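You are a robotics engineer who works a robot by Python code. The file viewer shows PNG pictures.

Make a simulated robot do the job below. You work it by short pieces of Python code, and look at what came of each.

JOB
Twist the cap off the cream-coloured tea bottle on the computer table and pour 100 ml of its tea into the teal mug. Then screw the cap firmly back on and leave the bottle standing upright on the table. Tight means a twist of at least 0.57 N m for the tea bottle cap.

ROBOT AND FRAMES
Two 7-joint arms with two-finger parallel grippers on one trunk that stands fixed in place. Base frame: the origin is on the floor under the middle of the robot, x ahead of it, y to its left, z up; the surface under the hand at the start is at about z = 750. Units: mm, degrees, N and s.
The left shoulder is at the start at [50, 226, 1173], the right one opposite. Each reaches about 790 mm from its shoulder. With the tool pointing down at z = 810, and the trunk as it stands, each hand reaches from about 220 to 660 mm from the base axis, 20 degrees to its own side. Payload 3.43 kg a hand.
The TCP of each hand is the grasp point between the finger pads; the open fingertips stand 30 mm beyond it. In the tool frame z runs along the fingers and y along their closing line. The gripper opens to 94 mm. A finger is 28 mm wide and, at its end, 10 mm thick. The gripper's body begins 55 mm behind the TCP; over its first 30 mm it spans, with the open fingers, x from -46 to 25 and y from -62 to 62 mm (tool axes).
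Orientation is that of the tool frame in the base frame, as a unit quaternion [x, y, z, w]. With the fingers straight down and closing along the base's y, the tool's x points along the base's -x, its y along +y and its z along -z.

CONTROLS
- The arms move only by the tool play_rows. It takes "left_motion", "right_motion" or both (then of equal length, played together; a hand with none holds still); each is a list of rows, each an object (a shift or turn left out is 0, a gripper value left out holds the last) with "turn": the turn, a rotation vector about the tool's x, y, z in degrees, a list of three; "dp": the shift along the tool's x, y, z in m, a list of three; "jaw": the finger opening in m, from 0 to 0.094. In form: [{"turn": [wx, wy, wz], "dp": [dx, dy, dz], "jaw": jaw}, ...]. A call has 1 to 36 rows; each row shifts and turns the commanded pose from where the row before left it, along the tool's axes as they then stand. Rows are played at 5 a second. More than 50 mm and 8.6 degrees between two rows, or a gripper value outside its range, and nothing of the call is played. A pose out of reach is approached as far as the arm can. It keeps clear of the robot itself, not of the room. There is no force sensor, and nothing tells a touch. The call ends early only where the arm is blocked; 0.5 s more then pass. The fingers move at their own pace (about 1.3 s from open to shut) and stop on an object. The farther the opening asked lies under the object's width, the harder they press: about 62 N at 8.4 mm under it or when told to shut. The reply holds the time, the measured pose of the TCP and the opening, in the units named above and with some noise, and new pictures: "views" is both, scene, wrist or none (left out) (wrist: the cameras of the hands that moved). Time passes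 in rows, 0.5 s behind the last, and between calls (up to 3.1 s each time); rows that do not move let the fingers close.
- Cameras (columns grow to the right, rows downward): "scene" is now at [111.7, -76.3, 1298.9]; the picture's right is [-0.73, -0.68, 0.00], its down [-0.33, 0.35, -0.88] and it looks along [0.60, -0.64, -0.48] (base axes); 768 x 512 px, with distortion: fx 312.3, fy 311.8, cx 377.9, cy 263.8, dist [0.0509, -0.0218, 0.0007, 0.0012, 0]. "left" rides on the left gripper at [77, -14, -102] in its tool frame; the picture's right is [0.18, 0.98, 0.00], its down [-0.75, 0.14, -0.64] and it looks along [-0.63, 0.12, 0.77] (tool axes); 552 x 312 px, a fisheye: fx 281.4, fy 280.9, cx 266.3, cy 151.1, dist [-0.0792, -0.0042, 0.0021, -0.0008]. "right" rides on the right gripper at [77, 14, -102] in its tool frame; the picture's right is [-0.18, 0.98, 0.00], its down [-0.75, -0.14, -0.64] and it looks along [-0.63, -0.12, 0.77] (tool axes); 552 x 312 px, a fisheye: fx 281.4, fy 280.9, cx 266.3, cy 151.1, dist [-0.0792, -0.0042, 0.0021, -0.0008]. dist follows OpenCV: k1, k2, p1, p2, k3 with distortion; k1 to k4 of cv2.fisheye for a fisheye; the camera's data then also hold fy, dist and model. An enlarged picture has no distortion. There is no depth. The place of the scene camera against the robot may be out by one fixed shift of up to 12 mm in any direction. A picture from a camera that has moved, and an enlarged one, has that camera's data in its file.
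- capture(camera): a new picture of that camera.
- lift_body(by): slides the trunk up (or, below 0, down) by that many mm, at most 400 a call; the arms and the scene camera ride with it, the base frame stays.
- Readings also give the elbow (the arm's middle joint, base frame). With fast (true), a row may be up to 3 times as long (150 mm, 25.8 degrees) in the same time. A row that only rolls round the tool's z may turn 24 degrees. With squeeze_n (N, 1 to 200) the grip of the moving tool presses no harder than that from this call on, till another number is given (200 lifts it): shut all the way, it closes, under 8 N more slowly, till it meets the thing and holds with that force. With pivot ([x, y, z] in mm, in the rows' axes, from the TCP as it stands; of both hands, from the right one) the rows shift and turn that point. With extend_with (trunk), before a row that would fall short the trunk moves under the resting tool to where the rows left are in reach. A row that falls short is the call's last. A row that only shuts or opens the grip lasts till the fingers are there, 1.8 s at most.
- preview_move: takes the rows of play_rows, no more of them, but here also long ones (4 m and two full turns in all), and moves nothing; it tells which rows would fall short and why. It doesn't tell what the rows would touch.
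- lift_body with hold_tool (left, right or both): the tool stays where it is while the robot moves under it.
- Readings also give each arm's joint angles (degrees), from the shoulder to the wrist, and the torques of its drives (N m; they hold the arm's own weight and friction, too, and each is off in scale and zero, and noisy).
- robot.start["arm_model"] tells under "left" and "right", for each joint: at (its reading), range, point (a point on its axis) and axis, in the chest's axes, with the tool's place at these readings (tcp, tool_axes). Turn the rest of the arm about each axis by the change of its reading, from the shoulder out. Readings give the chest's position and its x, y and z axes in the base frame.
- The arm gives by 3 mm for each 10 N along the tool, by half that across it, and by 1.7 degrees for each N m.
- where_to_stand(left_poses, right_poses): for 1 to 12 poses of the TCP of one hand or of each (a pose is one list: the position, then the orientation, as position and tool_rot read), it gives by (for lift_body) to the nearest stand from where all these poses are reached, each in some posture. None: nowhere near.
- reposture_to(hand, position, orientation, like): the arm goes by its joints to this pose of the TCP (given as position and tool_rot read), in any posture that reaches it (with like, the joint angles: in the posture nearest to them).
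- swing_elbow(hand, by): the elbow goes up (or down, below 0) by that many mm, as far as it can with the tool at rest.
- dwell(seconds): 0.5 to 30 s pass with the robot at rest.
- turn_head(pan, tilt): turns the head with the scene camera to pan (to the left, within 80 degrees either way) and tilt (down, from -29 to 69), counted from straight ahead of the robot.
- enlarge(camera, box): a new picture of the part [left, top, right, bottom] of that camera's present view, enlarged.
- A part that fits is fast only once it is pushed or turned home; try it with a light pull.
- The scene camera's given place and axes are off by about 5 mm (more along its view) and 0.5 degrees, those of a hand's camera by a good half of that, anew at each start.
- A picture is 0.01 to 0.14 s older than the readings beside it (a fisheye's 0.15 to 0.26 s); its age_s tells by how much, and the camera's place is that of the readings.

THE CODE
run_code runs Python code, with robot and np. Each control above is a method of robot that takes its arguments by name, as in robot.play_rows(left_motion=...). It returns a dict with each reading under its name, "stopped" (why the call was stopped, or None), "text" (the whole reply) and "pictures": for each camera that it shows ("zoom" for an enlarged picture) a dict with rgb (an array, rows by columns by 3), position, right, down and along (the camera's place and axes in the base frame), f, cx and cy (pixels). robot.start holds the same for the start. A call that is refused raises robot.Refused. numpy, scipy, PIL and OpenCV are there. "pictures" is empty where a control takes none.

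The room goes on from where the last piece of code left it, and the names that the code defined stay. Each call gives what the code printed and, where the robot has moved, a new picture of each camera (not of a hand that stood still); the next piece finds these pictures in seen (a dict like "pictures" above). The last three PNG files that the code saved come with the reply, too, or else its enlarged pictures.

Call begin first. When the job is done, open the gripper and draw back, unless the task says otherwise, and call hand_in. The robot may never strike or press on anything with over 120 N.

Request:
begin()

```text
The code runs in /workdir/runs/start0.
t: 0.0
left_position: [346.2, -23.2, 1145.6]
left_tool_rot: [-0.002, 1.0, 0.001, 0.0]
left_finger_gap: 94.1
left_joint angles: [112.4, 11.6, -83.1, 98.8, -66.4, 97.3, -89.9]
left_joint torques: [13.6, 1.2, 4.99, -2.79, -0.02, 0.07, -0.03]
left_elbow: [328.5, 265.5, 1289.7]
right_position: [282.6, -350.7, 1186.1]
right_tool_rot: [0.0, 1.0, 0.0, 0.0]
right_finger_gap: 94.0
right_joint angles: [12.3, 113.3, 18.0, 120.2, -53.8, 102.7, -144.4]
right_joint torques: [3.6, 8.18, 3.9, -2.69, 0.03, -0.02, 0.01]
right_elbow: [42.0, -504.0, 1299.7]
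trunk travel left (down, up): [-200.0, 67.0]
chest position: [0.3, 0.8, 1173.0]
chest axes: [[1.0, 0.0, 0.0], [0.0, 1.0, 0.0], [0.0, 0.0, 1.0]]
head pan, tilt: [-46.8, 28.6]
at 0 s; pictures: scene, right, left
```

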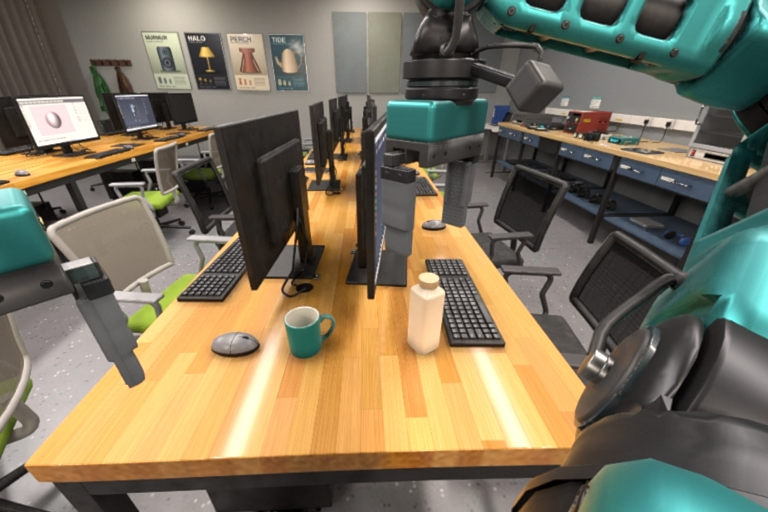

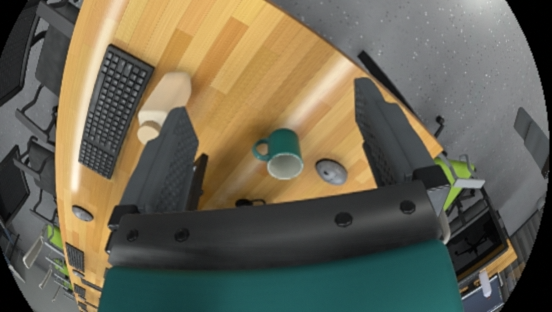

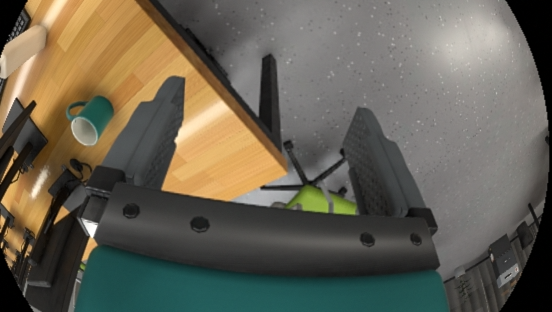

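```python
import pprint
s=robot.start
for k,v in s.items():
    if k=='pictures':
        for c,p in v.items():
            print(c,{kk:(vv if kk!='rgb' else vv.shape) for kk,vv in p.items()})
    else:
        print(k); pprint.pprint(v,width=200,compact=True)
r=robot.enlarge(camera='scene',box=[370,250,490,370])
r2=robot.enlarge(camera='scene',box=[260,280,360,380])
print(r['text'])
```

```text
stopped
None
text
('t: 0.0\n'
 'left_position: [346.2, -23.2, 1145.6]\n'
 'left_tool_rot: [-0.002, 1.0, 0.001, 0.0]\n'
 'left_finger_gap: 94.1\n'
 'left_joint angles: [112.4, 11.6, -83.1, 98.8, -66.4, 97.3, -89.9]\n'
 'left_joint torques: [13.6, 1.2, 4.99, -2.79, -0.02, 0.07, -0.03]\n'
 'left_elbow: [328.5, 265.5, 1289.7]\n'
 'right_position: [282.6, -350.7, 1186.1]\n'
 'right_tool_rot: [0.0, 1.0, 0.0, 0.0]\n'
 'right_finger_gap: 94.0\n'
 'right_joint angles: [12.3, 113.3, 18.0, 120.2, -53.8, 102.7, -144.4]\n'
 'right_joint torques: [3.6, 8.18, 3.9, -2.69, 0.03, -0.02, 0.01]\n'
 'right_elbow: [42.0, -504.0, 1299.7]\n'
 'trunk travel left (down, up): [-200.0, 67.0]\n'
 'chest position: [0.3, 0.8, 1173.0]\n'
 'chest axes: [[1.0, 0.0, 0.0], [0.0, 1.0, 0.0], [0.0, 0.0, 1.0]]\n'
 'head pan, tilt: [-46.8, 28.6]')
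t
0.0
left_position
[346.2, -23.2, 1145.6]
left_tool_rot
[-0.002, 1.0, 0.001, 0.0]
left_finger_gap
94.1
left_joint angles
[112.4, 11.6, -83.1, 98.8, -66.4, 97.3, -89.9]
left_joint torques
[13.6, 1.2, 4.99, -2.79, -0.02, 0.07, -0.03]
left_elbow
[328.5, 265.5, 1289.7]
right_position
[282.6, -350.7, 1186.1]
right_tool_rot
[0.0, 1.0, 0.0, 0.0]
right_finger_gap
94.0
right_joint angles
[12.3, 113.3, 18.0, 120.2, -53.8, 102.7, -144.4]
right_joint torques
[3.6, 8.18, 3.9, -2.69, 0.03, -0.02, 0.01]
right_elbow
[42.0, -504.0, 1299.7]
trunk travel left (down, up)
[-200.0, 67.0]
chest position
[0.3, 0.8, 1173.0]
chest axes
[[1.0, 0.0, 0.0], [0.0, 1.0, 0.0], [0.0, 0.0, 1.0]]
head pan, tilt
[-46.8, 28.6]
scene {'position': array([ 111.7,  -76.3, 1298.9]), 'right': array([-0.7287, -0.6848,  0.    ]), 'down': array([-0.328 ,  0.349 , -0.8778]), 'along': array([ 0.6012, -0.6397, -0.479 ]), 'f': 312.3, 'cx': 377.9, 'cy': 263.8, 'fy': 311.8, 'dist': array([ 0.0509, -0.0218,  0.0007,  0.0012,  0.    ]), 'model': 'radial', 'age_s': 0.117, 'rgb': (512, 768, 3)}
right {'position': array([ 205.3, -335.7, 1288.2]), 'right': array([ 1.847e-01,  9.828e-01, -1.000e-04]), 'down': array([ 0.7544, -0.1417,  0.641 ]), 'along': array([ 0.63  , -0.1185, -0.7676]), 'f': 281.4, 'cx': 266.3, 'cy': 151.1, 'fy': 280.9, 'dist': array([-0.0792, -0.0042,  0.0021, -0.0008]), 'model': 'fisheye', 'age_s': 0.16, 'rgb': (312, 552, 3)}
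left {'position': array([ 269.2,  -39. , 1247.3]), 'right': array([-0.1862,  0.9825, -0.0026]), 'down': array([0.7525, 0.1442, 0.6425]), 'along': array([ 0.6316,  0.1177, -0.7663]), 'f': 281.4, 'cx': 266.3, 'cy': 151.1, 'fy': 280.9, 'dist': array([-0.0792, -0.0042,  0.0021, -0.0008]), 'model': 'fisheye', 'age_s': 0.228, 'rgb': (312, 552, 3)}
arm_model
{'left': {'at': [112.45, 11.65, -83.14, 98.76, -66.37, 97.29, -89.91],
          'axis': [[0.0, -1.0, 0.0], [-0.3818, 0.0, 0.9242], [-0.9052, -0.2019, -0.374], [0.4013, -0.1169, -0.9084], [-0.0001, 0.9918, -0.1277], [1.0, 0.0002, 0.0005], [-0.0005, 0.0008, 1.0]],
          'point': [[50.0, 161.2, 0.0], [50.0, 225.6, 0.0], [132.5, 244.0, 34.1], [327.8, 267.5, 117.3], [346.1, 175.2, 137.3], [346.2, -23.1, 162.8], [346.2, -23.1, 107.8]],
          'range': [[-66.0, 170.0], [-23.0, 147.0], [-147.0, 147.0], [2.0, 144.0], [-164.0, 164.0], [-115.0, 115.0], [-172.0, 172.0]],
          'slides': [False, False, False, False, False, False, False],
          'tcp': [346.2, -23.2, -27.2],
          'tool_axes': [[-1.0, -0.0017, -0.0005], [-0.0017, 1.0, -0.0008], [0.0005, -0.0008, -1.0]]},
 'right': {'at': [12.28, 113.33, 18.03, 120.18, -53.82, 102.73, -144.42],
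           'axis': [[0.0, -1.0, 0.0], [-0.9771, 0.0, -0.2127], [-0.0842, -0.9182, 0.387], [-0.4881, 0.3766, 0.7873], [0.7933, 0.5676, 0.2203], [-0.5818, 0.8133, 0.0], [0.0001, 0.0, -1.0]],
           'point': [[50.0, -161.2, 0.0], [50.0, -225.6, 0.0], [42.3, -309.3, 35.3], [41.8, -502.1, 127.2], [123.7, -463.4, 159.4], [282.3, -349.9, 203.5], [282.3, -349.9, 148.5]],
           'range': [[-66.0, 170.0], [-23.0, 147.0], [-147.0, 147.0], [2.0, 144.0], [-164.0, 164.0], [-115.0, 115.0], [-172.0, 172.0]],
           'slides': [False, False, False, False, False, False, False],
           'tcp': [282.3, -349.9, 13.5],
           'tool_axes': [[-1.0, 0.0, -0.0001], [0.0, 1.0, 0.0], [0.0001, 0.0, -1.0]]}}
4.28 times; it has an f, cx and cy of its own
at 0 s; pictures: 002_zoom.png, 003_zoom.png
```

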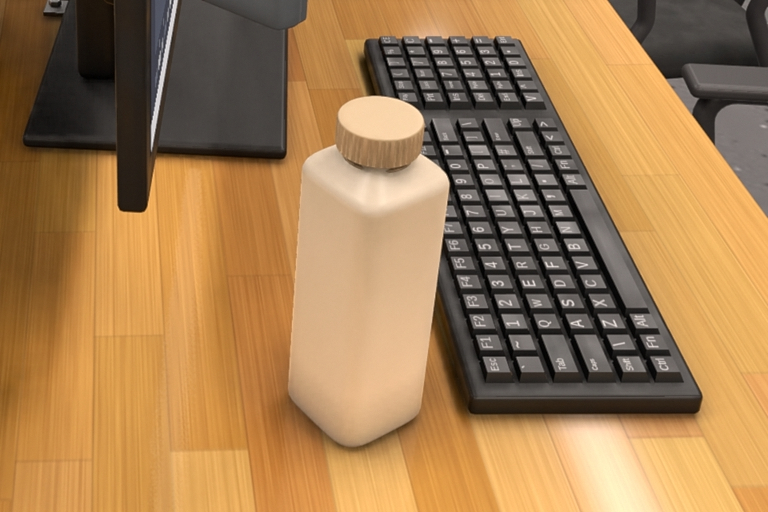

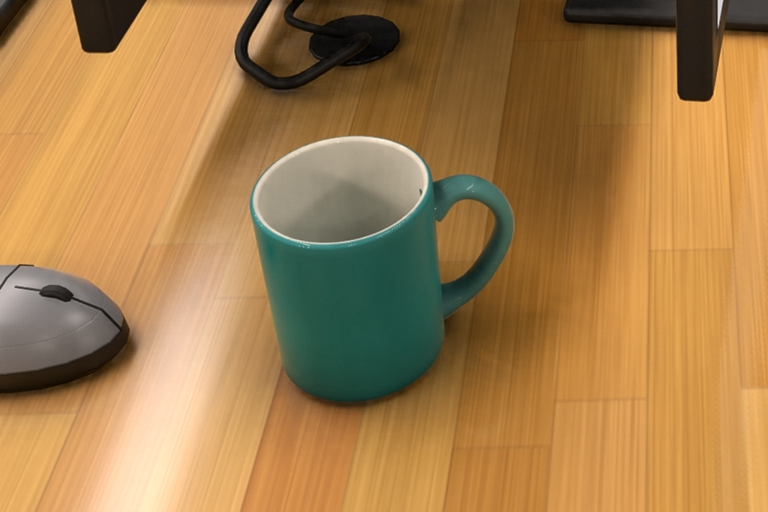

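```python
import cv2, numpy as np
from PIL import Image, ImageDraw
from scipy.spatial.transform import Rotation as Rot
np.set_printoptions(precision=2,suppress=True,linewidth=160)
def Kmat(p): return np.array([[p['f'],0,p['cx']],[0,p.get('fy',p['f']),p['cy']],[0,0,1.]])
def Rcam(p): return np.array([p['right'],p['down'],p['along']]).T
def ray(p,u,v):
    K=Kmat(p); pt=np.array([[[u,v]]],float)
    m=p.get('model')
    if m=='fisheye':
        xd=(u-p['cx'])/p['f']; yd=(v-p['cy'])/p['fy']; td=np.hypot(xd,yd); k=p['dist']; t=td
        for _ in range(30):
            f=t*(1+k[0]*t**2+k[1]*t**4+k[2]*t**6+k[3]*t**8)-td
            df=1+3*k[0]*t**2+5*k[1]*t**4+7*k[2]*t**6+9*k[3]*t**8
            t-=f/df
        d=np.array([np.sin(t)*xd/max(td,1e-9),np.sin(t)*yd/max(td,1e-9),np.cos(t)])
    else:
        if p.get('dist') is not None and len(p['dist'])>0: x,y=cv2.undistortPoints(pt,K,np.array(p['dist'],float))[0,0]
        else: x,y=(u-p['cx'])/p['f'],(v-p['cy'])/p.get('fy',p['f'])
        d=np.array([x,y,1.])
    d=Rcam(p)@d
    return np.array(p['position'],float),d/np.linalg.norm(d)
def proj(p,P):
    P=np.atleast_2d(np.array(P,float)); c=(P-np.array(p['position']))@Rcam(p)
    m=p.get('model')
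    if m=='fisheye':
        r=np.hypot(c[:,0],c[:,1]); t=np.arctan2(r,c[:,2]); k=p['dist']
        td=t*(1+k[0]*t**2+k[1]*t**4+k[2]*t**6+k[3]*t**8)
        return np.stack([p['cx']+p['f']*td*c[:,0]/np.maximum(r,1e-9),p['cy']+p['fy']*td*c[:,1]/np.maximum(r,1e-9)],1)
    if p.get('dist') is not None and len(p['dist'])>0:
        return cv2.projectPoints(c,np.zeros(3),np.zeros(3),Kmat(p),np.array(p['dist'],float))[0][:,0]
    return np.stack([p['cx']+p['f']*c[:,0]/c[:,2],p['cy']+p.get('fy',p['f'])*c[:,1]/c[:,2]],1)
def onz(p,u,v,z):
    o,d=ray(p,u,v); return o+d*(z-o[2])/d[2]
def tri(*rays):
    A=np.zeros((3,3)); b=np.zeros(3)
    for o,d in rays:
        M=np.eye(3)-np.outer(d,d); A+=M; b+=M@o
    P=np.linalg.solve(A,b)
    return P,[round(float(np.linalg.norm(np.cross(P-o,d))),1) for o,d in rays]
S0=robot.start['pictures']
zb=r['pictures']['zoom']; zm=r2['pictures']['zoom']
print({k:v for k,v in zb.items() if k!='rgb'})
print('cap',tri(ray(zb,381,117),ray(S0['right'],148,134)))
print('mug',tri(ray(zm,341,189),ray(S0['right'],286,166),ray(S0['left'],85,131)))
for n,uv in dict(bl=(289,395),bf=(352,447),br=(421,412)).items(): print(n,onz(zb,*uv,750))
print('table corner',tri(ray(S0['scene'],27,465),ray(S0['left'],288,172),ray(S0['right'],443,151)))
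for uv in [(27,465),(570,447),(470,235),(200,260)]: print(uv,onz(S0['scene'],*uv,750))
print('kbd',onz(zb,470,413,750),onz(zb,700,412,750))
print('mouse',onz(S0['scene'],235,347,760))
a=robot.enlarge(camera='right',box=[110,50,230,170])
b=robot.enlarge(camera='right',box=[230,110,350,200])
c=robot.enlarge(camera='left',box=[0,20,160,160])
```

```text
{'position': array([ 111.7,  -76.3, 1298.9]), 'right': array([-0.73, -0.68,  0.  ]), 'down': array([-0.33,  0.35, -0.88]), 'along': array([ 0.6 , -0.64, -0.48]), 'f': 1337.7, 'cx': 162.5, 'cy': 58.9, 'age_s': 0.117}
cap (array([ 414.19, -562.34,  957.27]), [5.7, 5.7])
mug (array([ 618.04, -368.6 ,  850.32]), [6.8, 3.8, 3.7])
bl [ 464.7  -560.25  750.  ]
bf [ 413.06 -551.72  750.  ]
br [ 400.4  -601.42  750.  ]
table corner (array([734.63,  98.92, 757.79]), [3.3, 5.4, 2.2])
(27, 465) [748.22 100.8  750.  ]
(570, 447) [  99.25 -551.88  750.  ]
(470, 235) [  687.3  -1278.93   750.  ]
(200, 260) [1302.05 -379.3   750.  ]
kbd [ 379.35 -620.09  750.  ] [ 283.02 -711.73  750.  ]
mouse [ 752.42 -256.65  760.  ]
at 0 s; pictures: 004_zoom.png, 005_zoom.png, 006_zoom.png
```

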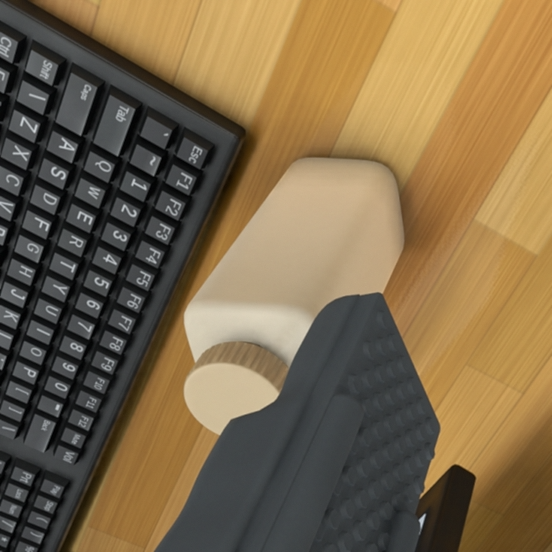

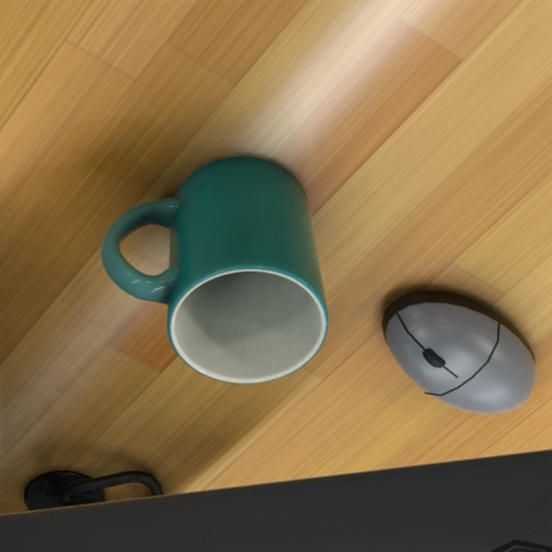

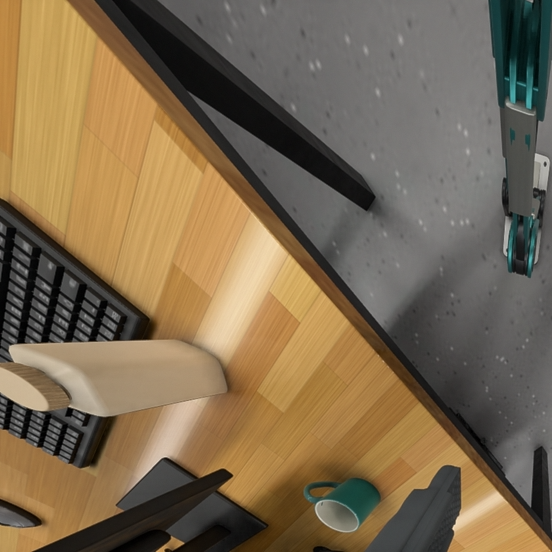

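```python
from scipy.optimize import least_squares
AM=robot.start['arm_model']
ST=dict(robot.start)
def upd(r):
    for k,v in r.items():
        if k not in('pictures',): ST[k]=v
    return r
def pose(h): return np.array(ST[h+'_position'],float),Rot.from_quat(ST[h+'_tool_rot']).as_matrix()
def fk(h,q,chest=None,allpts=False):
    m=AM[h]; chest=np.array(ST['chest position']) if chest is None else np.array(chest)
    R=np.eye(3); t=np.zeros(3); pts=[]
    for i in range(7):
        a=np.array(m['axis'][i]); a=a/np.linalg.norm(a); p=np.array(m['point'][i])
        pts.append(R@p+t+chest)
        Ri=Rot.from_rotvec(a*np.radians(q[i]-m['at'][i])).as_matrix()
        t=R@(p-Ri@p)+t; R=R@Ri
    P=R@np.array(m['tcp'])+t+chest; A=R@np.array(m['tool_axes']).T
    return (P,A,np.array(pts)) if allpts else (P,A)
def ik(h,P,A,q0,chest=None,w=0.02):
    rg=np.array(AM[h]['range'],float); q0=np.clip(np.array(q0,float),rg[:,0]+.1,rg[:,1]-.1)
    def f(q):
        p,a=fk(h,q,chest)
        return np.r_[p-P,np.degrees(Rot.from_matrix(a.T@A).as_rotvec())*3,w*(q-q0)]
    s=least_squares(f,q0,bounds=(rg[:,0],rg[:,1]))
    return s.x,np.linalg.norm(s.fun[:6])
def frame(z,x):
    z=np.array(z,float); z/=np.linalg.norm(z); x=np.array(x,float); x=x-z*(x@z); x/=np.linalg.norm(x)
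    return np.array([x,np.cross(z,x),z]).T
def hd(a): return np.array([np.cos(np.radians(a)),np.sin(np.radians(a)),0])
def side(az,pitch=0):
    # tool z towards azimuth az, pitched down, camera on top
    z=hd(az)*np.cos(np.radians(pitch))+np.array([0,0,-np.sin(np.radians(pitch))])
    x=hd(az)*np.sin(np.radians(pitch))+np.array([0,0,np.cos(np.radians(pitch))])
    return frame(z,x)
def quat(A): return [float(v) for v in Rot.from_matrix(A).as_quat()]
def rows_from(P0,A0,poses,jaw=None):
    rows=[]
    for P,A in poses:
        row={'dp':[float(v) for v in A0.T@(P-P0)/1000],'turn':[float(v) for v in np.degrees(Rot.from_matrix(A0.T@A).as_rotvec())]}
        if jaw is not None: row['jaw']=jaw
        rows.append(row); P0,A0=P,A
    return rows
def interp(P0,A0,P1,A1,mm=30,deg=7,ease=True,n=None):
    P1=np.array(P1,float); rv=Rot.from_matrix(A0.T@A1).as_rotvec()
    if n is None:
        n=max(np.linalg.norm(P1-P0)/mm,np.degrees(np.linalg.norm(rv))/deg,1e-6)
        n=int(np.ceil(n*(np.pi/2 if ease else 1)))
    s=np.arange(1,n+1)/n
    if ease: s=(1-np.cos(np.pi*s))/2
    return [(P0+(P1-P0)*k,A0@Rot.from_rotvec(rv*k).as_matrix()) for k in s]
def show(h):
    P,A=pose(h); print(h,'t',ST['t'],'P',P,'z',A[:,2],'x',A[:,0],'gap',ST[h+'_finger_gap'],'\n   q',ST[h+'_joint angles'],'tau',ST[h+'_joint torques'],'elbow',ST[h+'_elbow'],'chest',ST['chest position'][2])
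def play(h,rows,**kw):
    r=None
    for i in range(0,len(rows),36):
        r=upd(robot.play_rows(**{h+'_motion':rows[i:i+36]},**kw))
        if r['stopped']: print('STOPPED',r['stopped']); break
    return r
def goto(h,P,A=None,mm=35,deg=8,ease=True,jaw=None,**kw):
    P0,A0=pose(h); A=A0 if A is None else A
    r=play(h,rows_from(P0,A0,interp(P0,A0,P,A,mm,deg,ease),jaw),**kw)
    P1,A1=pose(h); print('  err',P1-np.array(P),'deg',round(np.degrees(Rot.from_matrix(A1.T@A).magnitude()),2))
    return r
def prev(h,poses):
    P0,A0=pose(h); r=robot.preview_move(**{h+'_motion':rows_from(P0,A0,poses)}); print(r['text']); return r
for h in('left','right'): print(fk(h,ST[h+'_joint angles'],allpts=True))
m1=robot.enlarge(camera='scene',box=[200,90,440,320])
za=a['pictures']['zoom']; zc=c['pictures']['zoom']
print('mon corner',tri(ray(zb,133,211),ray(za,462,467),ray(zc,226,474)))
print('kbd corner',tri(ray(zb,470,400),ray(za,243,131)))
print('cap',tri(ray(zb,381,117),ray(za,232,398),ray(zc,12,388)))
```

```text
(array([ 346.14,  -22.66, 1145.58]), array([[-1., -0.,  0.],
       [-0.,  1., -0.],
       [-0., -0., -1.]]), array([[  50.3 ,  162.  , 1173.  ],
       [  50.3 ,  226.4 , 1173.  ],
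       [ 132.84,  244.72, 1207.03],
       [ 328.23,  268.04, 1290.08],
       [ 346.39,  175.71, 1310.07],
       [ 346.17,  -22.59, 1335.58],
       [ 346.16,  -22.58, 1280.58]]))
(array([ 282.58, -348.97, 1186.34]), array([[-1.,  0.,  0.],
       [ 0.,  1.,  0.],
       [-0.,  0., -1.]]), array([[  50.3 , -160.4 , 1173.  ],
       [  50.3 , -224.8 , 1173.  ],
       [  42.6 , -308.52, 1208.25],
       [  42.09, -501.37, 1300.05],
       [ 123.99, -462.67, 1332.24],
       [ 282.58, -349.16, 1376.34],
       [ 282.58, -349.1 , 1321.34]]))
mon corner (array([ 558.24, -531.36,  846.83]), [4.7, 6.1, 1.4])
kbd corner (array([ 362.38, -593.85,  786.49]), [4.7, 4.7])
cap (array([ 419.07, -567.75,  951.12]), [5.5, 4.3, 2.0])
at 0 s; pictures: 007_zoom.png
```

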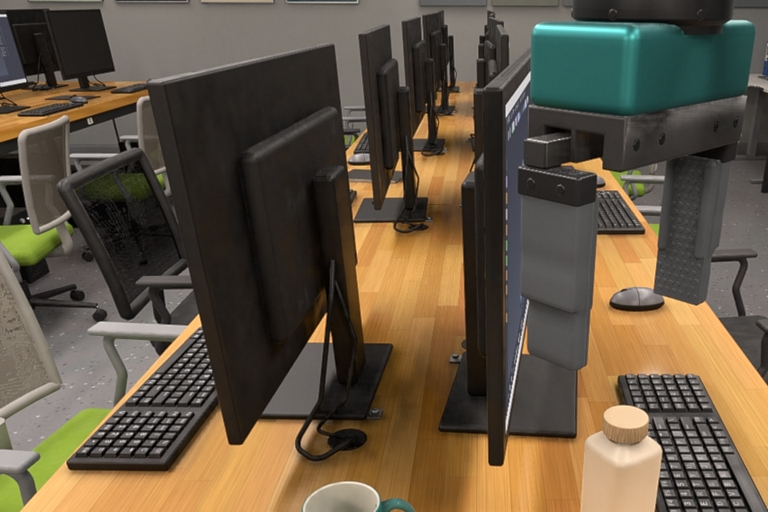

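```python
rng=np.random.default_rng(0)
def roll(A,deg): return A@Rot.from_rotvec([0,0,np.radians(deg)]).as_matrix()
def margin(h,q):
    rg=np.array(AM[h]['range'],float); return np.minimum(q-rg[:,0],rg[:,1]-q).min()
def sols(h,P,A,n=14,chest=None):
    rg=np.array(AM[h]['range'],float); out=[]
    for i in range(n):
        q,e=ik(h,np.array(P,float),A,rng.uniform(rg[:,0],rg[:,1])*0.8,chest,w=0.003)
        if e<1.5: out.append(q)
    out.sort(key=lambda q:-margin(h,q))
    for q in out[:6]: print('  ',q.round(0),'m',margin(h,q).round(0),'elbow',fk(h,q,chest,True)[2][3].round(0))
    return out
print('grasp');sols('right',[427,-575,850],side(-12));
print('grasp p20');sols('right',[427,-575,850],side(-12,20));
print('pregrasp');sols('right',[330,-555,850],side(-12));
print('grasp -102');sols('right',[427,-575,850],side(-102));
print('station');sols('right',[400,-60,900],side(40));
print('pour');sols('right',[540,-450,930],roll(side(-48),-90));
print(roll(side(-48),-90)[:,0])
```

```text
grasp
   [ 13.  78. -68.  79. -80. -56.  -9.] m 59.0 elbow [  76. -518. 1093.]
   [ 21.  78. -78.  79. -78. -58.  -8.] m 57.0 elbow [  83. -518. 1098.]
   [ 37.  78. -98.  79. -74. -62.  -7.] m 49.0 elbow [  97. -518. 1107.]
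   [ -10.   22.   36.   79.  -55.   27. -103.] m 45.0 elbow [  17. -350.  897.]
   [ -6.  18.  42.  79. -67.  32. -97.] m 41.0 elbow [  34. -329.  887.]
   [  2.  11.  53.  79. -83.  42. -92.] m 34.0 elbow [  71. -297.  878.]
grasp p20
   [ -22.   40.   25.   89. -110.   17.  -28.] m 44.0 elbow [ -17. -426.  955.]
   [  -2.   16.   47.   89. -119.   45.  -52.] m 39.0 elbow [  52. -324.  885.]
   [ -30.   56.   14.   89.  -17.   -3. -102.] m 36.0 elbow [ -16. -480. 1021.]
   [ 63.   6. 117.  89.   8. -87.  68.] m 28.0 elbow [ 315. -274. 1031.]
   [  18.    3.   70.   89. -133.   65.  -70.] m 26.0 elbow [ 153. -262.  889.]
   [ 55.   3. 108.  89.  16. -85.  77.] m 26.0 elbow [ 295. -257.  995.]
pregrasp
   [  4.  86. -77.  92. -77. -75. -10.] m 40.0 elbow [  58. -526. 1131.]
   [  28.   86. -102.   92.  -75.  -76.   -9.] m 39.0 elbow [  66. -526. 1134.]
   [  49.   85. -125.   92.  -73.  -78.   -9.] m 22.0 elbow [  75. -526. 1136.]
   [ 25.  -4.  99.  92.  67. -85.  85.] m 19.0 elbow [ 174. -226.  895.]
   [ -52.   61.    6.   92. -104.  -47.  -10.] m 14.0 elbow [ -54. -491. 1067.]
   [ -42.   36.   24.   92. -151.  -26.   17.] m 13.0 elbow [ -97. -412.  984.]
grasp -102
   [25. 14. 11. 53. 97. 85. 99.] m 30.0 elbow [ 193. -301.  915.]
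   [25. 15. 10. 53. 98. 86. 99.] m 29.0 elbow [ 192. -305.  916.]
   [ 29.   4.  31.  53.  76.  74. 100.] m 27.0 elbow [ 211. -259.  916.]
   [ 35.  -2.  49.  53.  57.  66. 104.] m 21.0 elbow [ 234. -227.  930.]
   [ 26.  27. -17.  53. 125.  98. 104.] m 17.0 elbow [ 186. -360.  936.]
   [ 60.  -8. 106.  54. -11.  55. 131.] m 15.0 elbow [ 309. -202. 1015.]
station
   [ -11.   27.  -30.  118. -125.    5.  -37.] m 26.0 elbow [  16. -355.  900.]
   [ -12.   25.  -27.  118. -114.    7.  -50.] m 26.0 elbow [   9. -345.  896.]
   [ 18.  48. -67. 118. -76. -27. -67.] m 26.0 elbow [ 124. -437.  968.]
   [ -4.  36. -40. 118. 114.   7.  90.] m 26.0 elbow [  48. -392.  919.]
   [ 40.  50. -94. 118. -73. -42. -60.] m 26.0 elbow [ 183. -446. 1011.]
   [ 23.  49. -74. 118. 104.  31. 115.] m 26.0 elbow [ 139. -442.  979.]
pour
   [ 12.  29. -15.  92. 125.  62.  -7.] m 39.0 elbow [ 125. -370.  916.]
   [ 21.  45. -37.  92. 137.  75.   5.] m 27.0 elbow [ 147. -429.  969.]
   [  65.   55. -103.   92.  -17.  -91. -148.] m 24.0 elbow [ 220. -464. 1090.]
   [  79.   52. -123.   92.   -8.  -93. -139.] m 22.0 elbow [ 246. -453. 1125.]
   [  60.   56.  -96.   92.  -20.  -90. -151.] m 21.0 elbow [ 212. -465. 1078.]
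   [ 30.  51. -53.  92. 143.  81.  12.] m 21.0 elbow [ 164. -449. 1002.]
[0.74 0.67 0.  ]
at 0 s; pictures: none, as the robot has not moved
```

```python
P=np.array([290,-500,1090.]);A=side(-12,15)
q,e=ik('right',P,A,[13,86,-68,92,-77,-70,-10]);print(q,e,fk('right',q,None,True)[2])
r=upd(robot.reposture_to(hand='right',position=list(P),orientation=quat(A),like=[float(v) for v in q]))
print(r['text'])
```

```text
[ 13.21 145.7  -77.1  139.02 -69.23 -52.63   1.75] 0.013327781931860717 [[  50.3  -160.4  1173.  ]
 [  50.3  -224.8  1173.  ]
 [  33.08 -276.15 1246.33]
 [  -0.19 -412.1  1407.67]
 [  37.   -441.33 1323.97]
 [ 110.48 -461.85 1139.15]
 [ 162.45 -472.89 1124.91]]
t: 4.0
left_position: [346.2, -23.5, 1145.5]
left_tool_rot: [-0.002, 1.0, 0.001, 0.0]
left_finger_gap: 94.1
left_joint angles: [112.3, 11.7, -83.2, 98.9, -66.5, 97.2, -89.9]
left_joint torques: [13.33, 1.18, 4.79, -2.51, 0.04, 0.1, 0.01]
left_elbow: [330.6, 269.6, 1290.2]
right_position: [289.6, -501.3, 1090.7]
right_tool_rot: [0.788, -0.084, 0.606, 0.065]
right_finger_gap: 94.0
right_joint angles: [16.8, 144.8, -78.0, 139.1, -69.2, -50.1, -0.2]
right_joint torques: [0.79, 8.06, 2.03, -1.09, 0.0, -1.02, -0.04]
right_elbow: [-13.2, -416.5, 1400.9]
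trunk travel left (down, up): [-200.0, 67.0]
chest position: [-0.4, -0.1, 1174.5]
chest axes: [[1.0, 0.0, 0.0001], [0.0, 1.0, 0.0002], [-0.0001, -0.0002, 1.0]]
head pan, tilt: [-46.8, 28.6]
at 4 s; pictures: scene, right
```

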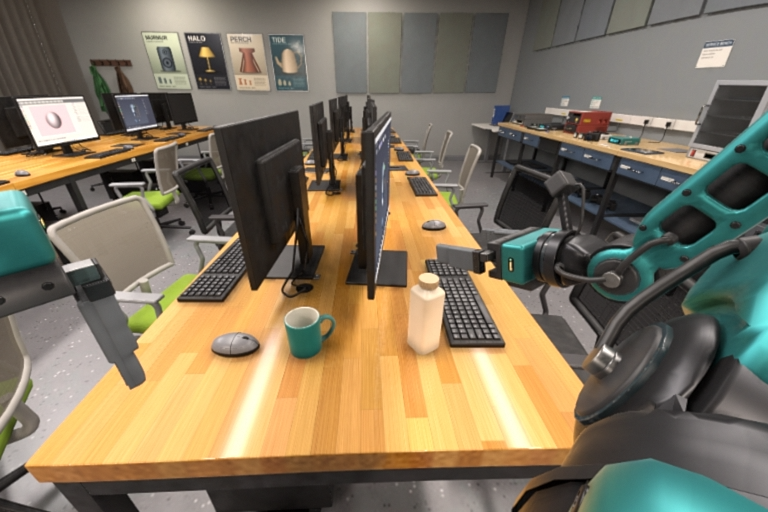

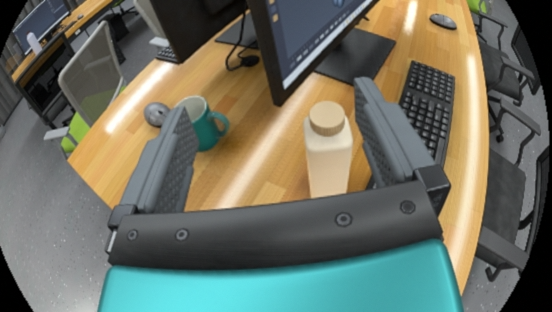

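```python
import pickle
PICS={}
def zoom(cam,box,name=None):
    z=robot.enlarge(camera=cam,box=[int(round(v)) for v in box])['pictures']['zoom']
    if name: PICS[name]=z
    return z
def cap_(cam):
    return robot.capture(camera=cam)['pictures'][cam]
def zoomat(cam,P,half,name=None,aspect=1.0):
    p=cap_(cam); u,v=proj(p,P)[0]; H,W=p['rgb'].shape[:2]
    hw=half*aspect
    u=np.clip(u,hw,W-hw); v=np.clip(v,half,H-half)
    return zoom(cam,[u-hw,v-half,u+hw,v+half],name)
def save(p,fn): Image.fromarray(p['rgb'] if isinstance(p,dict) else p).save(fn)
goto('right',[300,-548,1040],side(-12,30)); show('right')
z=zoomat('right',[425,-575,860],75,'b1'); save(z,'b1.png')
goto('right',[300,-548,930],side(-12,0)); show('right')
z=zoomat('right',[425,-575,890],110,'b2'); save(z,'b2.png')
goto('right',[300,-548,850],side(-12,0)); show('right')
z=zoomat('right',[425,-575,870],110,'b3'); save(z,'b3.png')
```

```text
err [ 0.3  0.2 -0.2] deg 0.33
right t 5.3 P [ 300.3 -547.8 1039.8] z [ 0.85 -0.18 -0.5 ] x [ 0.49 -0.1   0.87] gap 94.0 
   q [9.4, 140.1, -72.1, 126.4, -75.5, -34.7, 12.3] tau [1.93, 10.28, 2.11, -2.03, 0.06, -0.8, 0.04] elbow [19.8, -434.0, 1391.8] chest 1172.4
  err [ 0.5  2.2 -0.5] deg 0.41
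right t 6.7 P [ 300.5 -545.8  929.5] z [ 0.98 -0.21 -0.01] x [ 0.01 -0.    1.  ] gap 94.0 
   q [13.8, 101.9, -89.1, 109.6, -75.6, -77.1, -10.7] tau [1.37, 12.23, 2.23, 0.55, -0.09, -1.06, -0.01] elbow [39.1, -526.4, 1211.4] chest 1172.4
  err [-0.1 -0.8 -0.8] deg 0.5
right t 8.0 P [ 299.9 -548.8  849.2] z [ 0.98 -0.21  0.01] x [-0.01  0.    1.  ] gap 94.0 
   q [11.6, 86.8, -90.5, 94.5, -76.1, -81.1, -10.2] tau [2.34, 11.77, 2.01, 0.28, -0.07, -0.95, -0.02] elbow [56.4, -528.5, 1135.4] chest 1172.4
at 8 s; pictures: scene, right, b1.png, b2.png, b3.png
```

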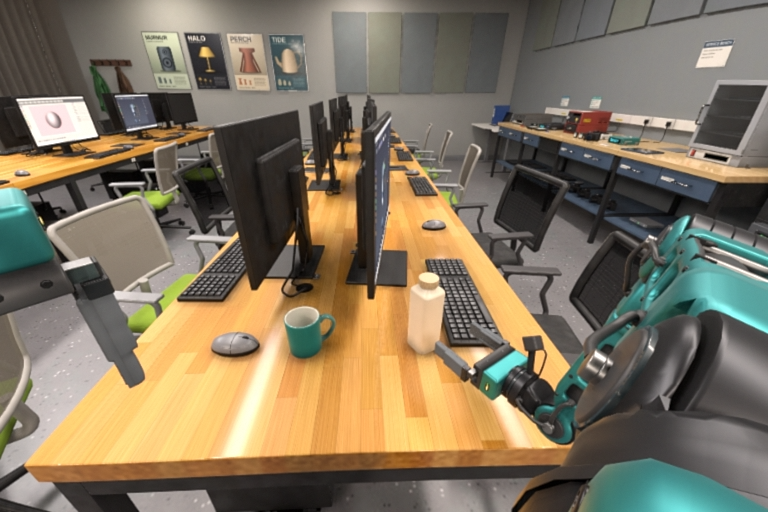

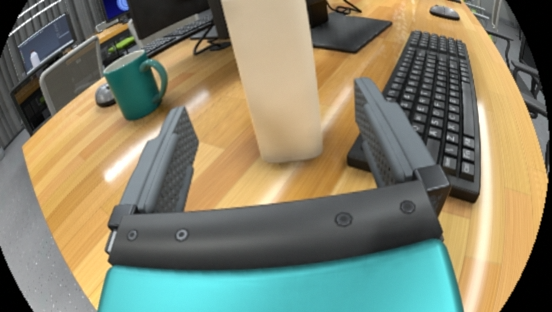

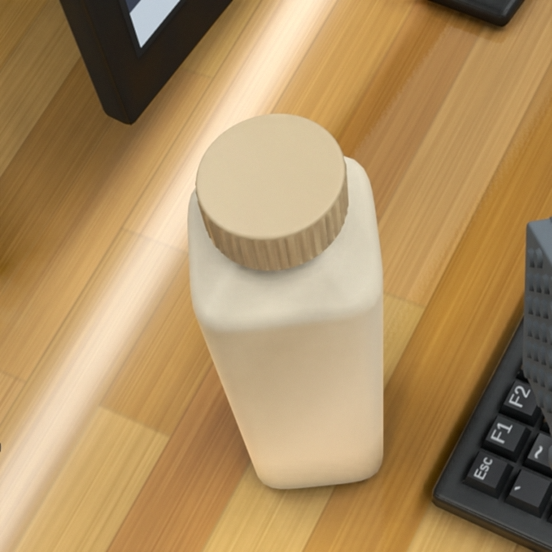

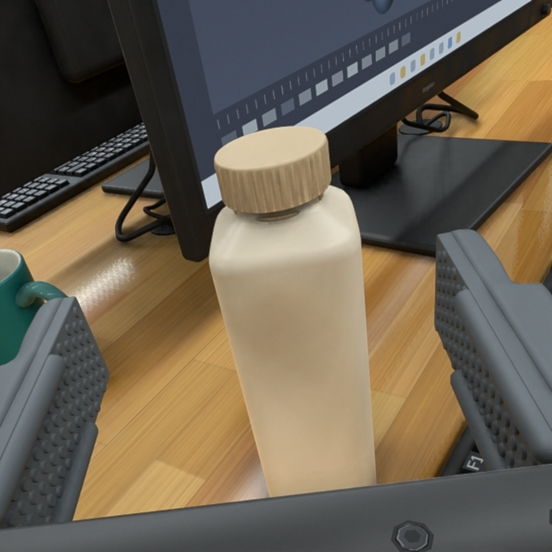

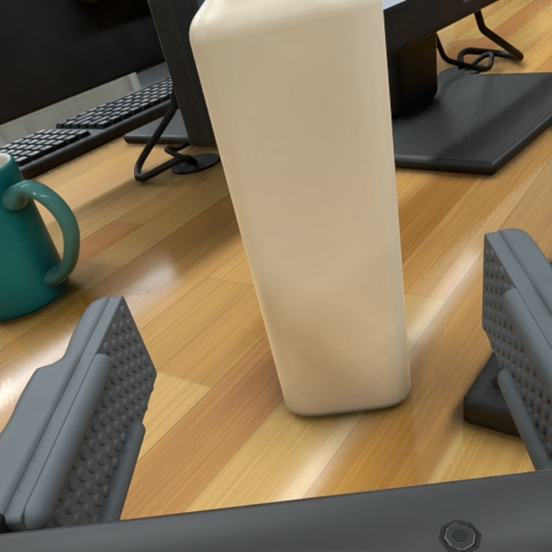

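```python
def circ(C,r,n=(0,0,1),N=90):
    n=np.array(n,float); n/=np.linalg.norm(n); a=np.cross(n,[0.3,0.9,0.1]); a/=np.linalg.norm(a); b=np.cross(n,a)
    t=np.linspace(0,2*np.pi,N+1)
    return np.array(C)+r*(np.outer(np.cos(t),a)+np.outer(np.sin(t),b))
def overlay(p,curves,fn,scale=1,colors=None):
    im=Image.fromarray(p['rgb']); 
    if scale!=1: im=im.resize((im.width*scale,im.height*scale),Image.LANCZOS)
    d=ImageDraw.Draw(im)
    for i,cv in enumerate(curves):
        uv=(proj(p,cv)+0.5)*scale-0.5; col=(colors[i] if colors else ['red','blue','lime','magenta','cyan','yellow'][i%6])
        if len(uv)==1: d.ellipse([uv[0,0]-2,uv[0,1]-2,uv[0,0]+2,uv[0,1]+2],outline=col)
        else: d.line([tuple(x) for x in uv],fill=col,width=1)
    if fn: im.save(fn)
    return im
def polydist(uv,pts):
    a=uv[:-1];b=uv[1:];out=[]
    for p in np.atleast_2d(pts):
        t=np.clip(((p-a)*(b-a)).sum(1)/np.maximum(((b-a)**2).sum(1),1e-9),0,1)
        out.append(np.linalg.norm(a+(b-a)*t[:,None]-p,axis=1).min())
    return np.array(out)
obs={'b1':[(196,180),(275,114),(346,170),(268,238),(220,131),(325,130),(325,217),(215,220)],'b2':[(215,163),(328,139),(270,130),(270,170),(300,127),(240,173)]}
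def f(x): return np.concatenate([polydist(proj(PICS[k],circ(x[:3],x[3])),np.array(v,float)) for k,v in obs.items()])
s=least_squares(f,[421,-570,951,20]);print(s.x,s.fun); capfit=s.x
print('b1 bottom',onz(PICS['b1'],275,489,750),onz(PICS['b1'],368,481,750))
print('b3 bottom',onz(PICS['b3'],305,416,750),onz(PICS['b3'],395,406,750))
print('tri',tri(ray(PICS['b1'],275,489),ray(PICS['b3'],305,416)),tri(ray(PICS['b1'],368,481),ray(PICS['b3'],395,406)))
print('kbd corner',tri(ray(PICS['b1'],433,493),ray(PICS['b3'],464,404),ray(za,243,131)))
print('mon corner',tri(ray(PICS['b1'],130,123),ray(PICS['b2'],205,259),ray(PICS['b3'],212,146),ray(za,473,474)))
def rsq(C,w,az,rc=8,w2=None):
    w2=w if w2 is None else w2
    pts=[]
    for k,(sx,sy) in enumerate([(1,1),(-1,1),(-1,-1),(1,-1)]):
        for t in np.radians(np.linspace(0,90,8)+90*k):
            pts.append([sx*(w/2-rc)+rc*np.cos(t),sy*(w2/2-rc)+rc*np.sin(t),0])
    pts.append(pts[0])
    return np.array(pts)@Rot.from_euler('z',az,degrees=True).as_matrix().T+np.array(C)
x,y,zt,rc=capfit
for k in('b1','b2','b3'):
    overlay(PICS[k],[circ([x,y,zt],rc),circ([x,y,zt-17],rc),rsq([x,y,752],58,-12),rsq([x,y,915],58,-12)],k+'o.png')
```

```text
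[ 421.69 -583.82  935.71   22.18] [0.27 1.21 0.5  0.76 2.27 1.55 2.02 2.08 0.62 0.84 1.37 0.83 1.23 1.51]
b1 bottom [ 393.41 -556.02  750.  ] [ 382.1  -598.32  750.  ]
b3 bottom [ 395.4  -556.37  750.  ] [ 384.9  -596.81  750.  ]
tri (array([ 392.49, -556.08,  752.6 ]), [0.1, 0.1]) (array([ 381.39, -596.92,  753.05]), [1.1, 1.1])
kbd corner (array([ 368.79, -620.9 ,  750.53]), [4.0, 4.1, 6.2])
mon corner (array([ 572.51, -547.5 ,  824.09]), [7.8, 6.1, 6.8, 11.4])
at 8 s; pictures: b1o.png, b2o.png, b3o.png
```

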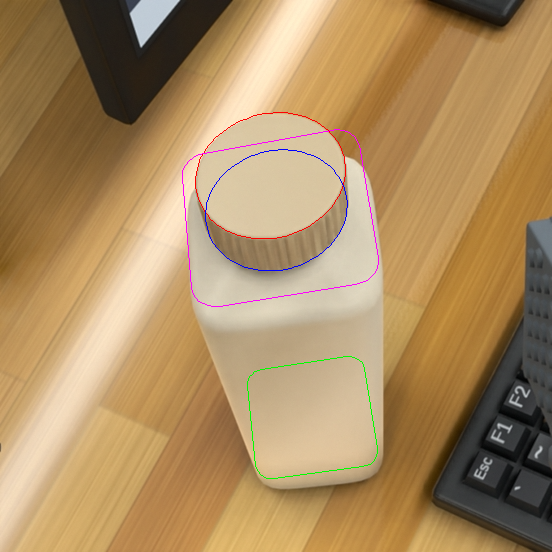

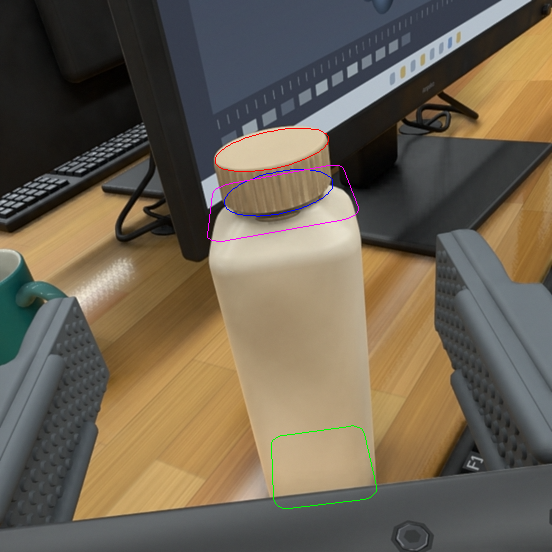

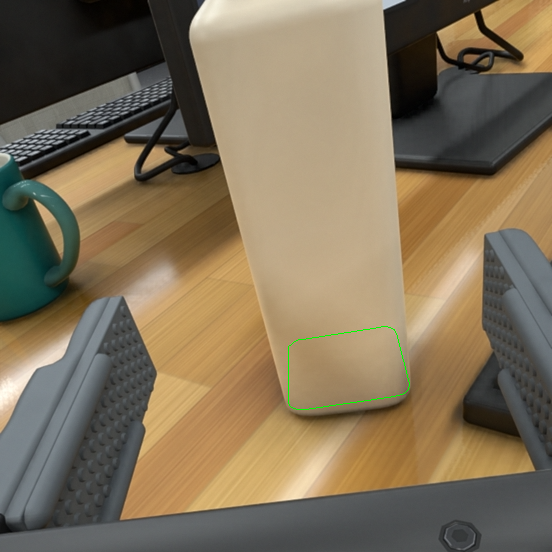

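```python
CAMP={'right':np.array([77,14,-102.]),'left':np.array([77,-14,-102.])}
def camtool(h):
    p=cap_(h); P,A=pose(h); return A.T@(p['position']-P),A.T@Rcam(p)
CT={h:camtool(h) for h in('left','right')}; print(CT)
def lookat(h,C,T,up=10,az=None):
    C=np.array(C,float);T=np.array(T,float); d=T-C; d/=np.linalg.norm(d)
    cp,cr=CT[h]; v=cr@np.array([0,-np.sin(np.radians(up)),np.cos(np.radians(up))])
    def f(x): return side(*x)@v-d
    az0=np.degrees(np.arctan2(d[1],d[0]))
    if az is None: x=least_squares(f,[az0,10]).x
    else: x=[az,least_squares(lambda y:f([az,y[0]]),[10]).x[0]]
    A=side(*x); return C-A@cp,A,x
print('far mon',onz(S0['scene'],255,288,825), 'near mon',onz(S0['scene'],371,298,825))
MUG=np.array([625,-378,810.])
goto('right',[290,-520,1000],side(-5,10)); show('right')
P,A,x=lookat('right',[440,-410,1000],MUG);print(P,x)
goto('right',P,A); show('right')
save(zoomat('right',MUG,80,'m1'),'m1.png')
P,A,x=lookat('right',[530,-385,1060],MUG,az=5);print(P,x)
goto('right',P,A); show('right')
save(zoomat('right',MUG+[0,0,10],75,'m2'),'m2.png')
```

```text
{'left': (array([  77.06,  -15.49, -101.8 ]), array([[ 0.18, -0.75, -0.63],
       [ 0.98,  0.14,  0.11],
       [ 0.  , -0.64,  0.77]])), 'right': (array([  77.67,   15.1 , -101.  ]), array([[-0.19, -0.75, -0.63],
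       [ 0.98, -0.14, -0.12],
       [-0.  , -0.64,  0.77]]))}
far mon [ 858.16 -375.43  825.  ] near mon [ 590.66 -559.36  825.  ]
  err [ 0.1 -1.2  0.8] deg 0.35
right t 9.7 P [ 290.1 -521.2 1000.8] z [ 0.98 -0.08 -0.18] x [ 0.18 -0.01  0.98] gap 94.0 
   q [11.2, 122.7, -84.5, 124.0, -81.0, -64.1, -3.1] tau [0.86, 10.89, 1.96, -0.3, -0.13, -1.14, 0.03] elbow [23.5, -491.7, 1317.4] chest 1172.4
[ 515.01 -391.9   897.5 ] [ 2.28 16.  ]
  err [0.39 1.5  1.8 ] deg 0.39
right t 12.6 P [ 515.4 -390.4  899.3] z [ 0.96  0.04 -0.27] x [0.27 0.01 0.96] gap 94.0 
   q [23.3, 74.3, -56.3, 104.1, -40.1, -28.1, -64.0] tau [6.96, 8.72, 5.28, 1.94, -0.38, -0.48, 0.02] elbow [97.5, -515.4, 1087.9] chest 1172.4
[ 556.99 -367.48  935.8 ] [5, np.float64(39.55294574415341)]
  err [ 0.71 -0.32  0.6 ] deg 0.52
right t 13.9 P [ 557.7 -367.8  936.4] z [ 0.77  0.06 -0.64] x [0.64 0.05 0.77] gap 94.0 
   q [63.8, 71.4, -79.5, 101.2, 44.0, -35.1, -133.0] tau [8.8, 3.89, 6.09, 0.87, -0.36, 0.46, 0.01] elbow [155.0, -507.7, 1128.9] chest 1172.4
at 14 s; pictures: scene, right, m1.png, m2.png
```

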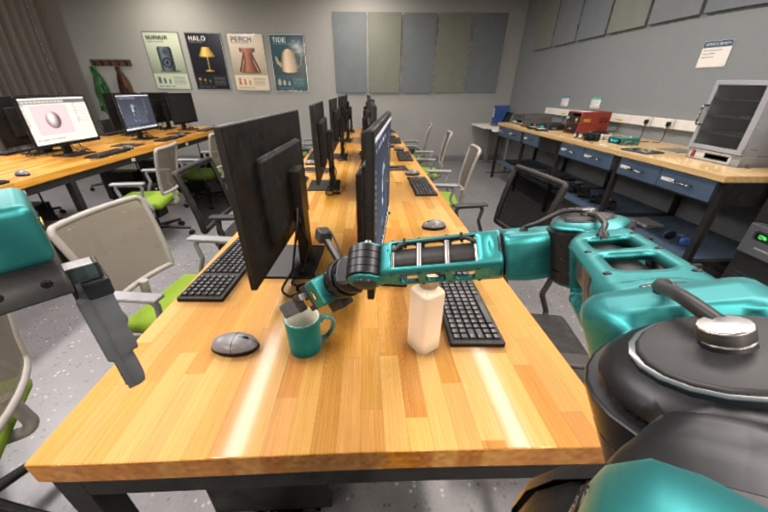

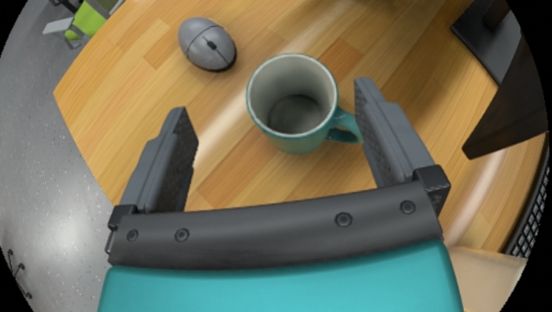

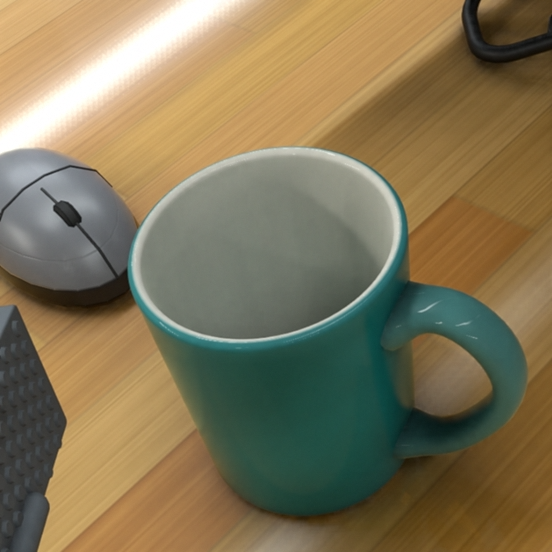

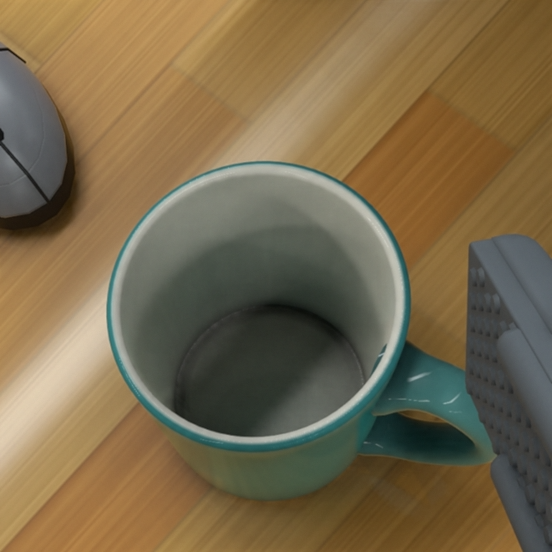

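```python
P,A,x=lookat('right',[625,-385,1060],[632,-385,820],az=5);print(P,x)
goto('right',P,A); robot.dwell(seconds=0.5); show('right')
save(zoomat('right',[632,-385,830],65,'m3'),'m3.png')
P,A,x=lookat('right',[590,-310,1060],[632,-385,820],az=-20);print(P,x)
goto('right',P,A); robot.dwell(seconds=0.5); show('right')
save(zoomat('right',[632,-385,825],65,'m4'),'m4.png')
```

```text
[ 609.74 -371.18  933.37] [5, np.float64(58.745204670011745)]
  err [ 0.86  0.28 -0.37] deg 0.5
right t 15.0 P [ 610.6 -370.9  933. ] z [ 0.51  0.05 -0.86] x [0.85 0.08 0.52] gap 94.0 
   q [76.5, 55.8, -83.9, 76.7, 73.9, -53.5, -160.8] tau [12.17, 2.29, 5.79, 1.02, -0.24, 0.52, 0.06] elbow [229.5, -466.3, 1133.5] chest 1173.3
[ 610.19 -301.28  933.6 ] [-20, np.float64(45.22906409117791)]
  err [-0.79  0.28  0.1 ] deg 0.64
right t 17.1 P [ 609.4 -301.   933.7] z [ 0.67 -0.25 -0.7 ] x [ 0.66 -0.24  0.71] gap 94.0 
   q [72.9, 48.3, -85.2, 91.3, 34.4, -66.0, -103.7] tau [12.27, 1.54, 5.7, 0.83, -0.59, 0.16, -0.04] elbow [256.7, -438.6, 1110.5] chest 1173.3
at 18 s; pictures: scene, right, m3.png, m4.png
```

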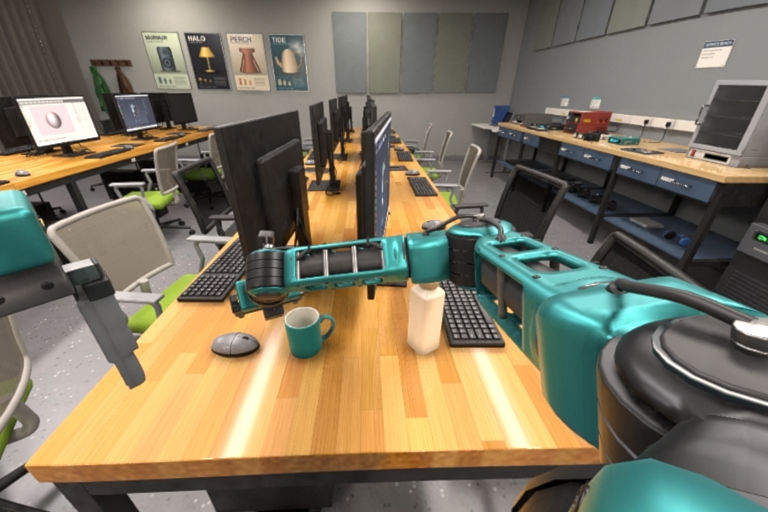

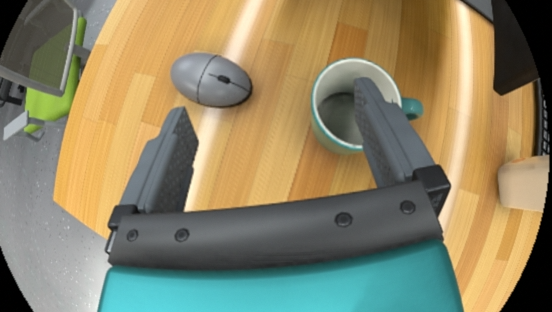

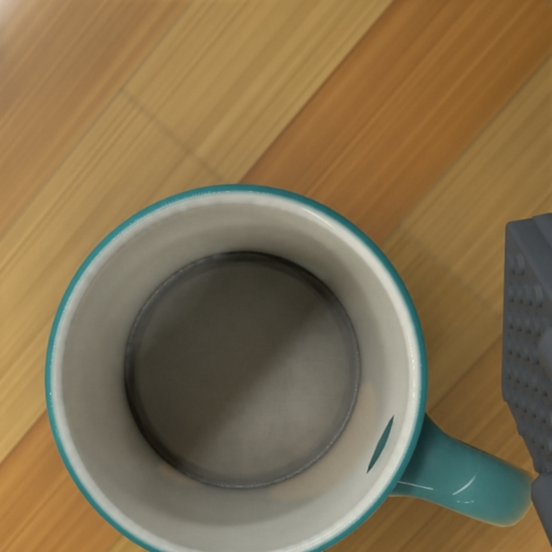

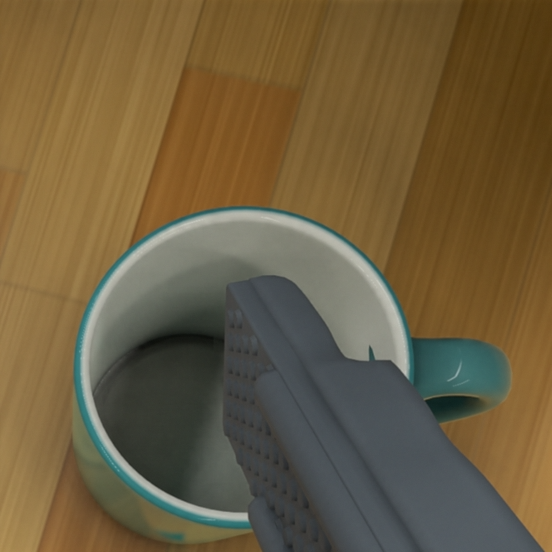

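```python
from scipy.ndimage import map_coordinates, gaussian_filter
def fitcircle(obs,x0,fixed=None):
    fixed=fixed or {}
    free=[i for i in range(4) if i not in fixed]
    def full(y):
        x=np.array(x0,float); x[free]=y
        for i,v in fixed.items(): x[i]=v
        return x
    def f(y):
        x=full(y); out=[]
        for k,v in obs.items():
            p=PICS[k] if isinstance(k,str) else k
            for u in v:
                Q=onz(p,u[0],u[1],x[2]); out.append((np.hypot(*(Q[:2]-x[:2]))-x[3])*p['f']/np.linalg.norm(Q-p['position']))
        return np.array(out)
    s=least_squares(f,np.array(x0,float)[free],loss='soft_l1')
    return full(s.x),np.sqrt(np.mean(s.fun**2))
obs={'m1':[(133,262),(290,149),(402,230),(240,340),(180,189),(370,173),(340,312),(165,318)],
'm2':[(112,305),(262,166),(405,300),(255,443),(160,207),(365,205),(365,396),(150,398)],
'm3':[(53,378),(235,191),(420,375),(105,248),(368,248),(370,506),(100,507)],
'm4':[(81,365),(240,210),(407,350),(240,520),(130,255),(360,255),(125,475)]}
rim,e=fitcircle(obs,[625,-380,845,38]);print(rim,e)
def edgepts(p,curve,chan,sign,wid=8,thr=4):
    im=gaussian_filter(chan(p['rgb'].astype(float)),0.8); uv=proj(p,curve); c=uv.mean(0); out=[]
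    for i in range(len(uv)-1):
        t=uv[i+1]-uv[i-1 if i else -2]; n=np.array([t[1],-t[0]]); n/=np.linalg.norm(n)
        if n@(uv[i]-c)<0: n=-n
        s=np.arange(-wid,wid+.01,0.25); pts=uv[i]+np.outer(s,n)
        if pts.min()<1 or pts[:,0].max()>im.shape[1]-2 or pts[:,1].max()>im.shape[0]-2: continue
        pr=map_coordinates(im,[pts[:,1],pts[:,0]],order=1); g=sign*np.gradient(pr,0.25); j=g.argmax()
        if g[j]>thr and 0<j<len(s)-1: out.append(pts[j])
    return np.array(out)
teal=lambda a:a[...,1]-a[...,0]
gray=lambda a:a.mean(2)
obs2={k:edgepts(PICS[k],circ(rim[:3],rim[3]),teal,+1,6,6) for k in obs}
print({k:len(v) for k,v in obs2.items()})
rim,e=fitcircle(obs2,rim);print('rim white/teal',rim,e)
fl={'m2':[(175,400),(200,335),(268,304),(335,327),(364,375)],'m3':[(124,370),(243,251),(361,370),(243,489),(160,286),(327,286),(327,454),(160,454)],'m4':[(95,388),(135,347),(190,335)]}
floor,e=fitcircle(fl,[rim[0],rim[1],757,33]);print('floor',floor,e)
print(fitcircle(fl,[rim[0],rim[1],757,33],{0:rim[0],1:rim[1]}))
bt={'m1':[(300,517),(250,503),(365,502)],'m2':[(270,499),(215,485),(330,482)]}
print('base',fitcircle(bt,[rim[0],rim[1],752,38],{0:rim[0],1:rim[1],2:753}))
for k in('m1','m2','m3'):
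    overlay(PICS[k],[circ(rim[:3],rim[3]),circ(floor[:3],floor[3]),circ([rim[0],rim[1],753],rim[3]+1.5)],k+'o.png',2)
```

```text
[ 617.04 -378.38  843.15   37.32] 4.605502767502278
{'m1': 30, 'm2': 90, 'm3': 67, 'm4': 68}
rim white/teal [ 617.29 -377.65  843.2    37.59] 2.9324429180334652
floor [ 616.07 -378.93  757.93   33.56] 2.1292070884959937
(array([ 617.29, -377.65,  755.23,   33.59]), np.float64(3.828015863919142))
base (array([ 617.29, -377.65,  753.  ,   37.24]), np.float64(3.7379962014517956))
at 18 s; pictures: m1o.png, m2o.png, m3o.png
```

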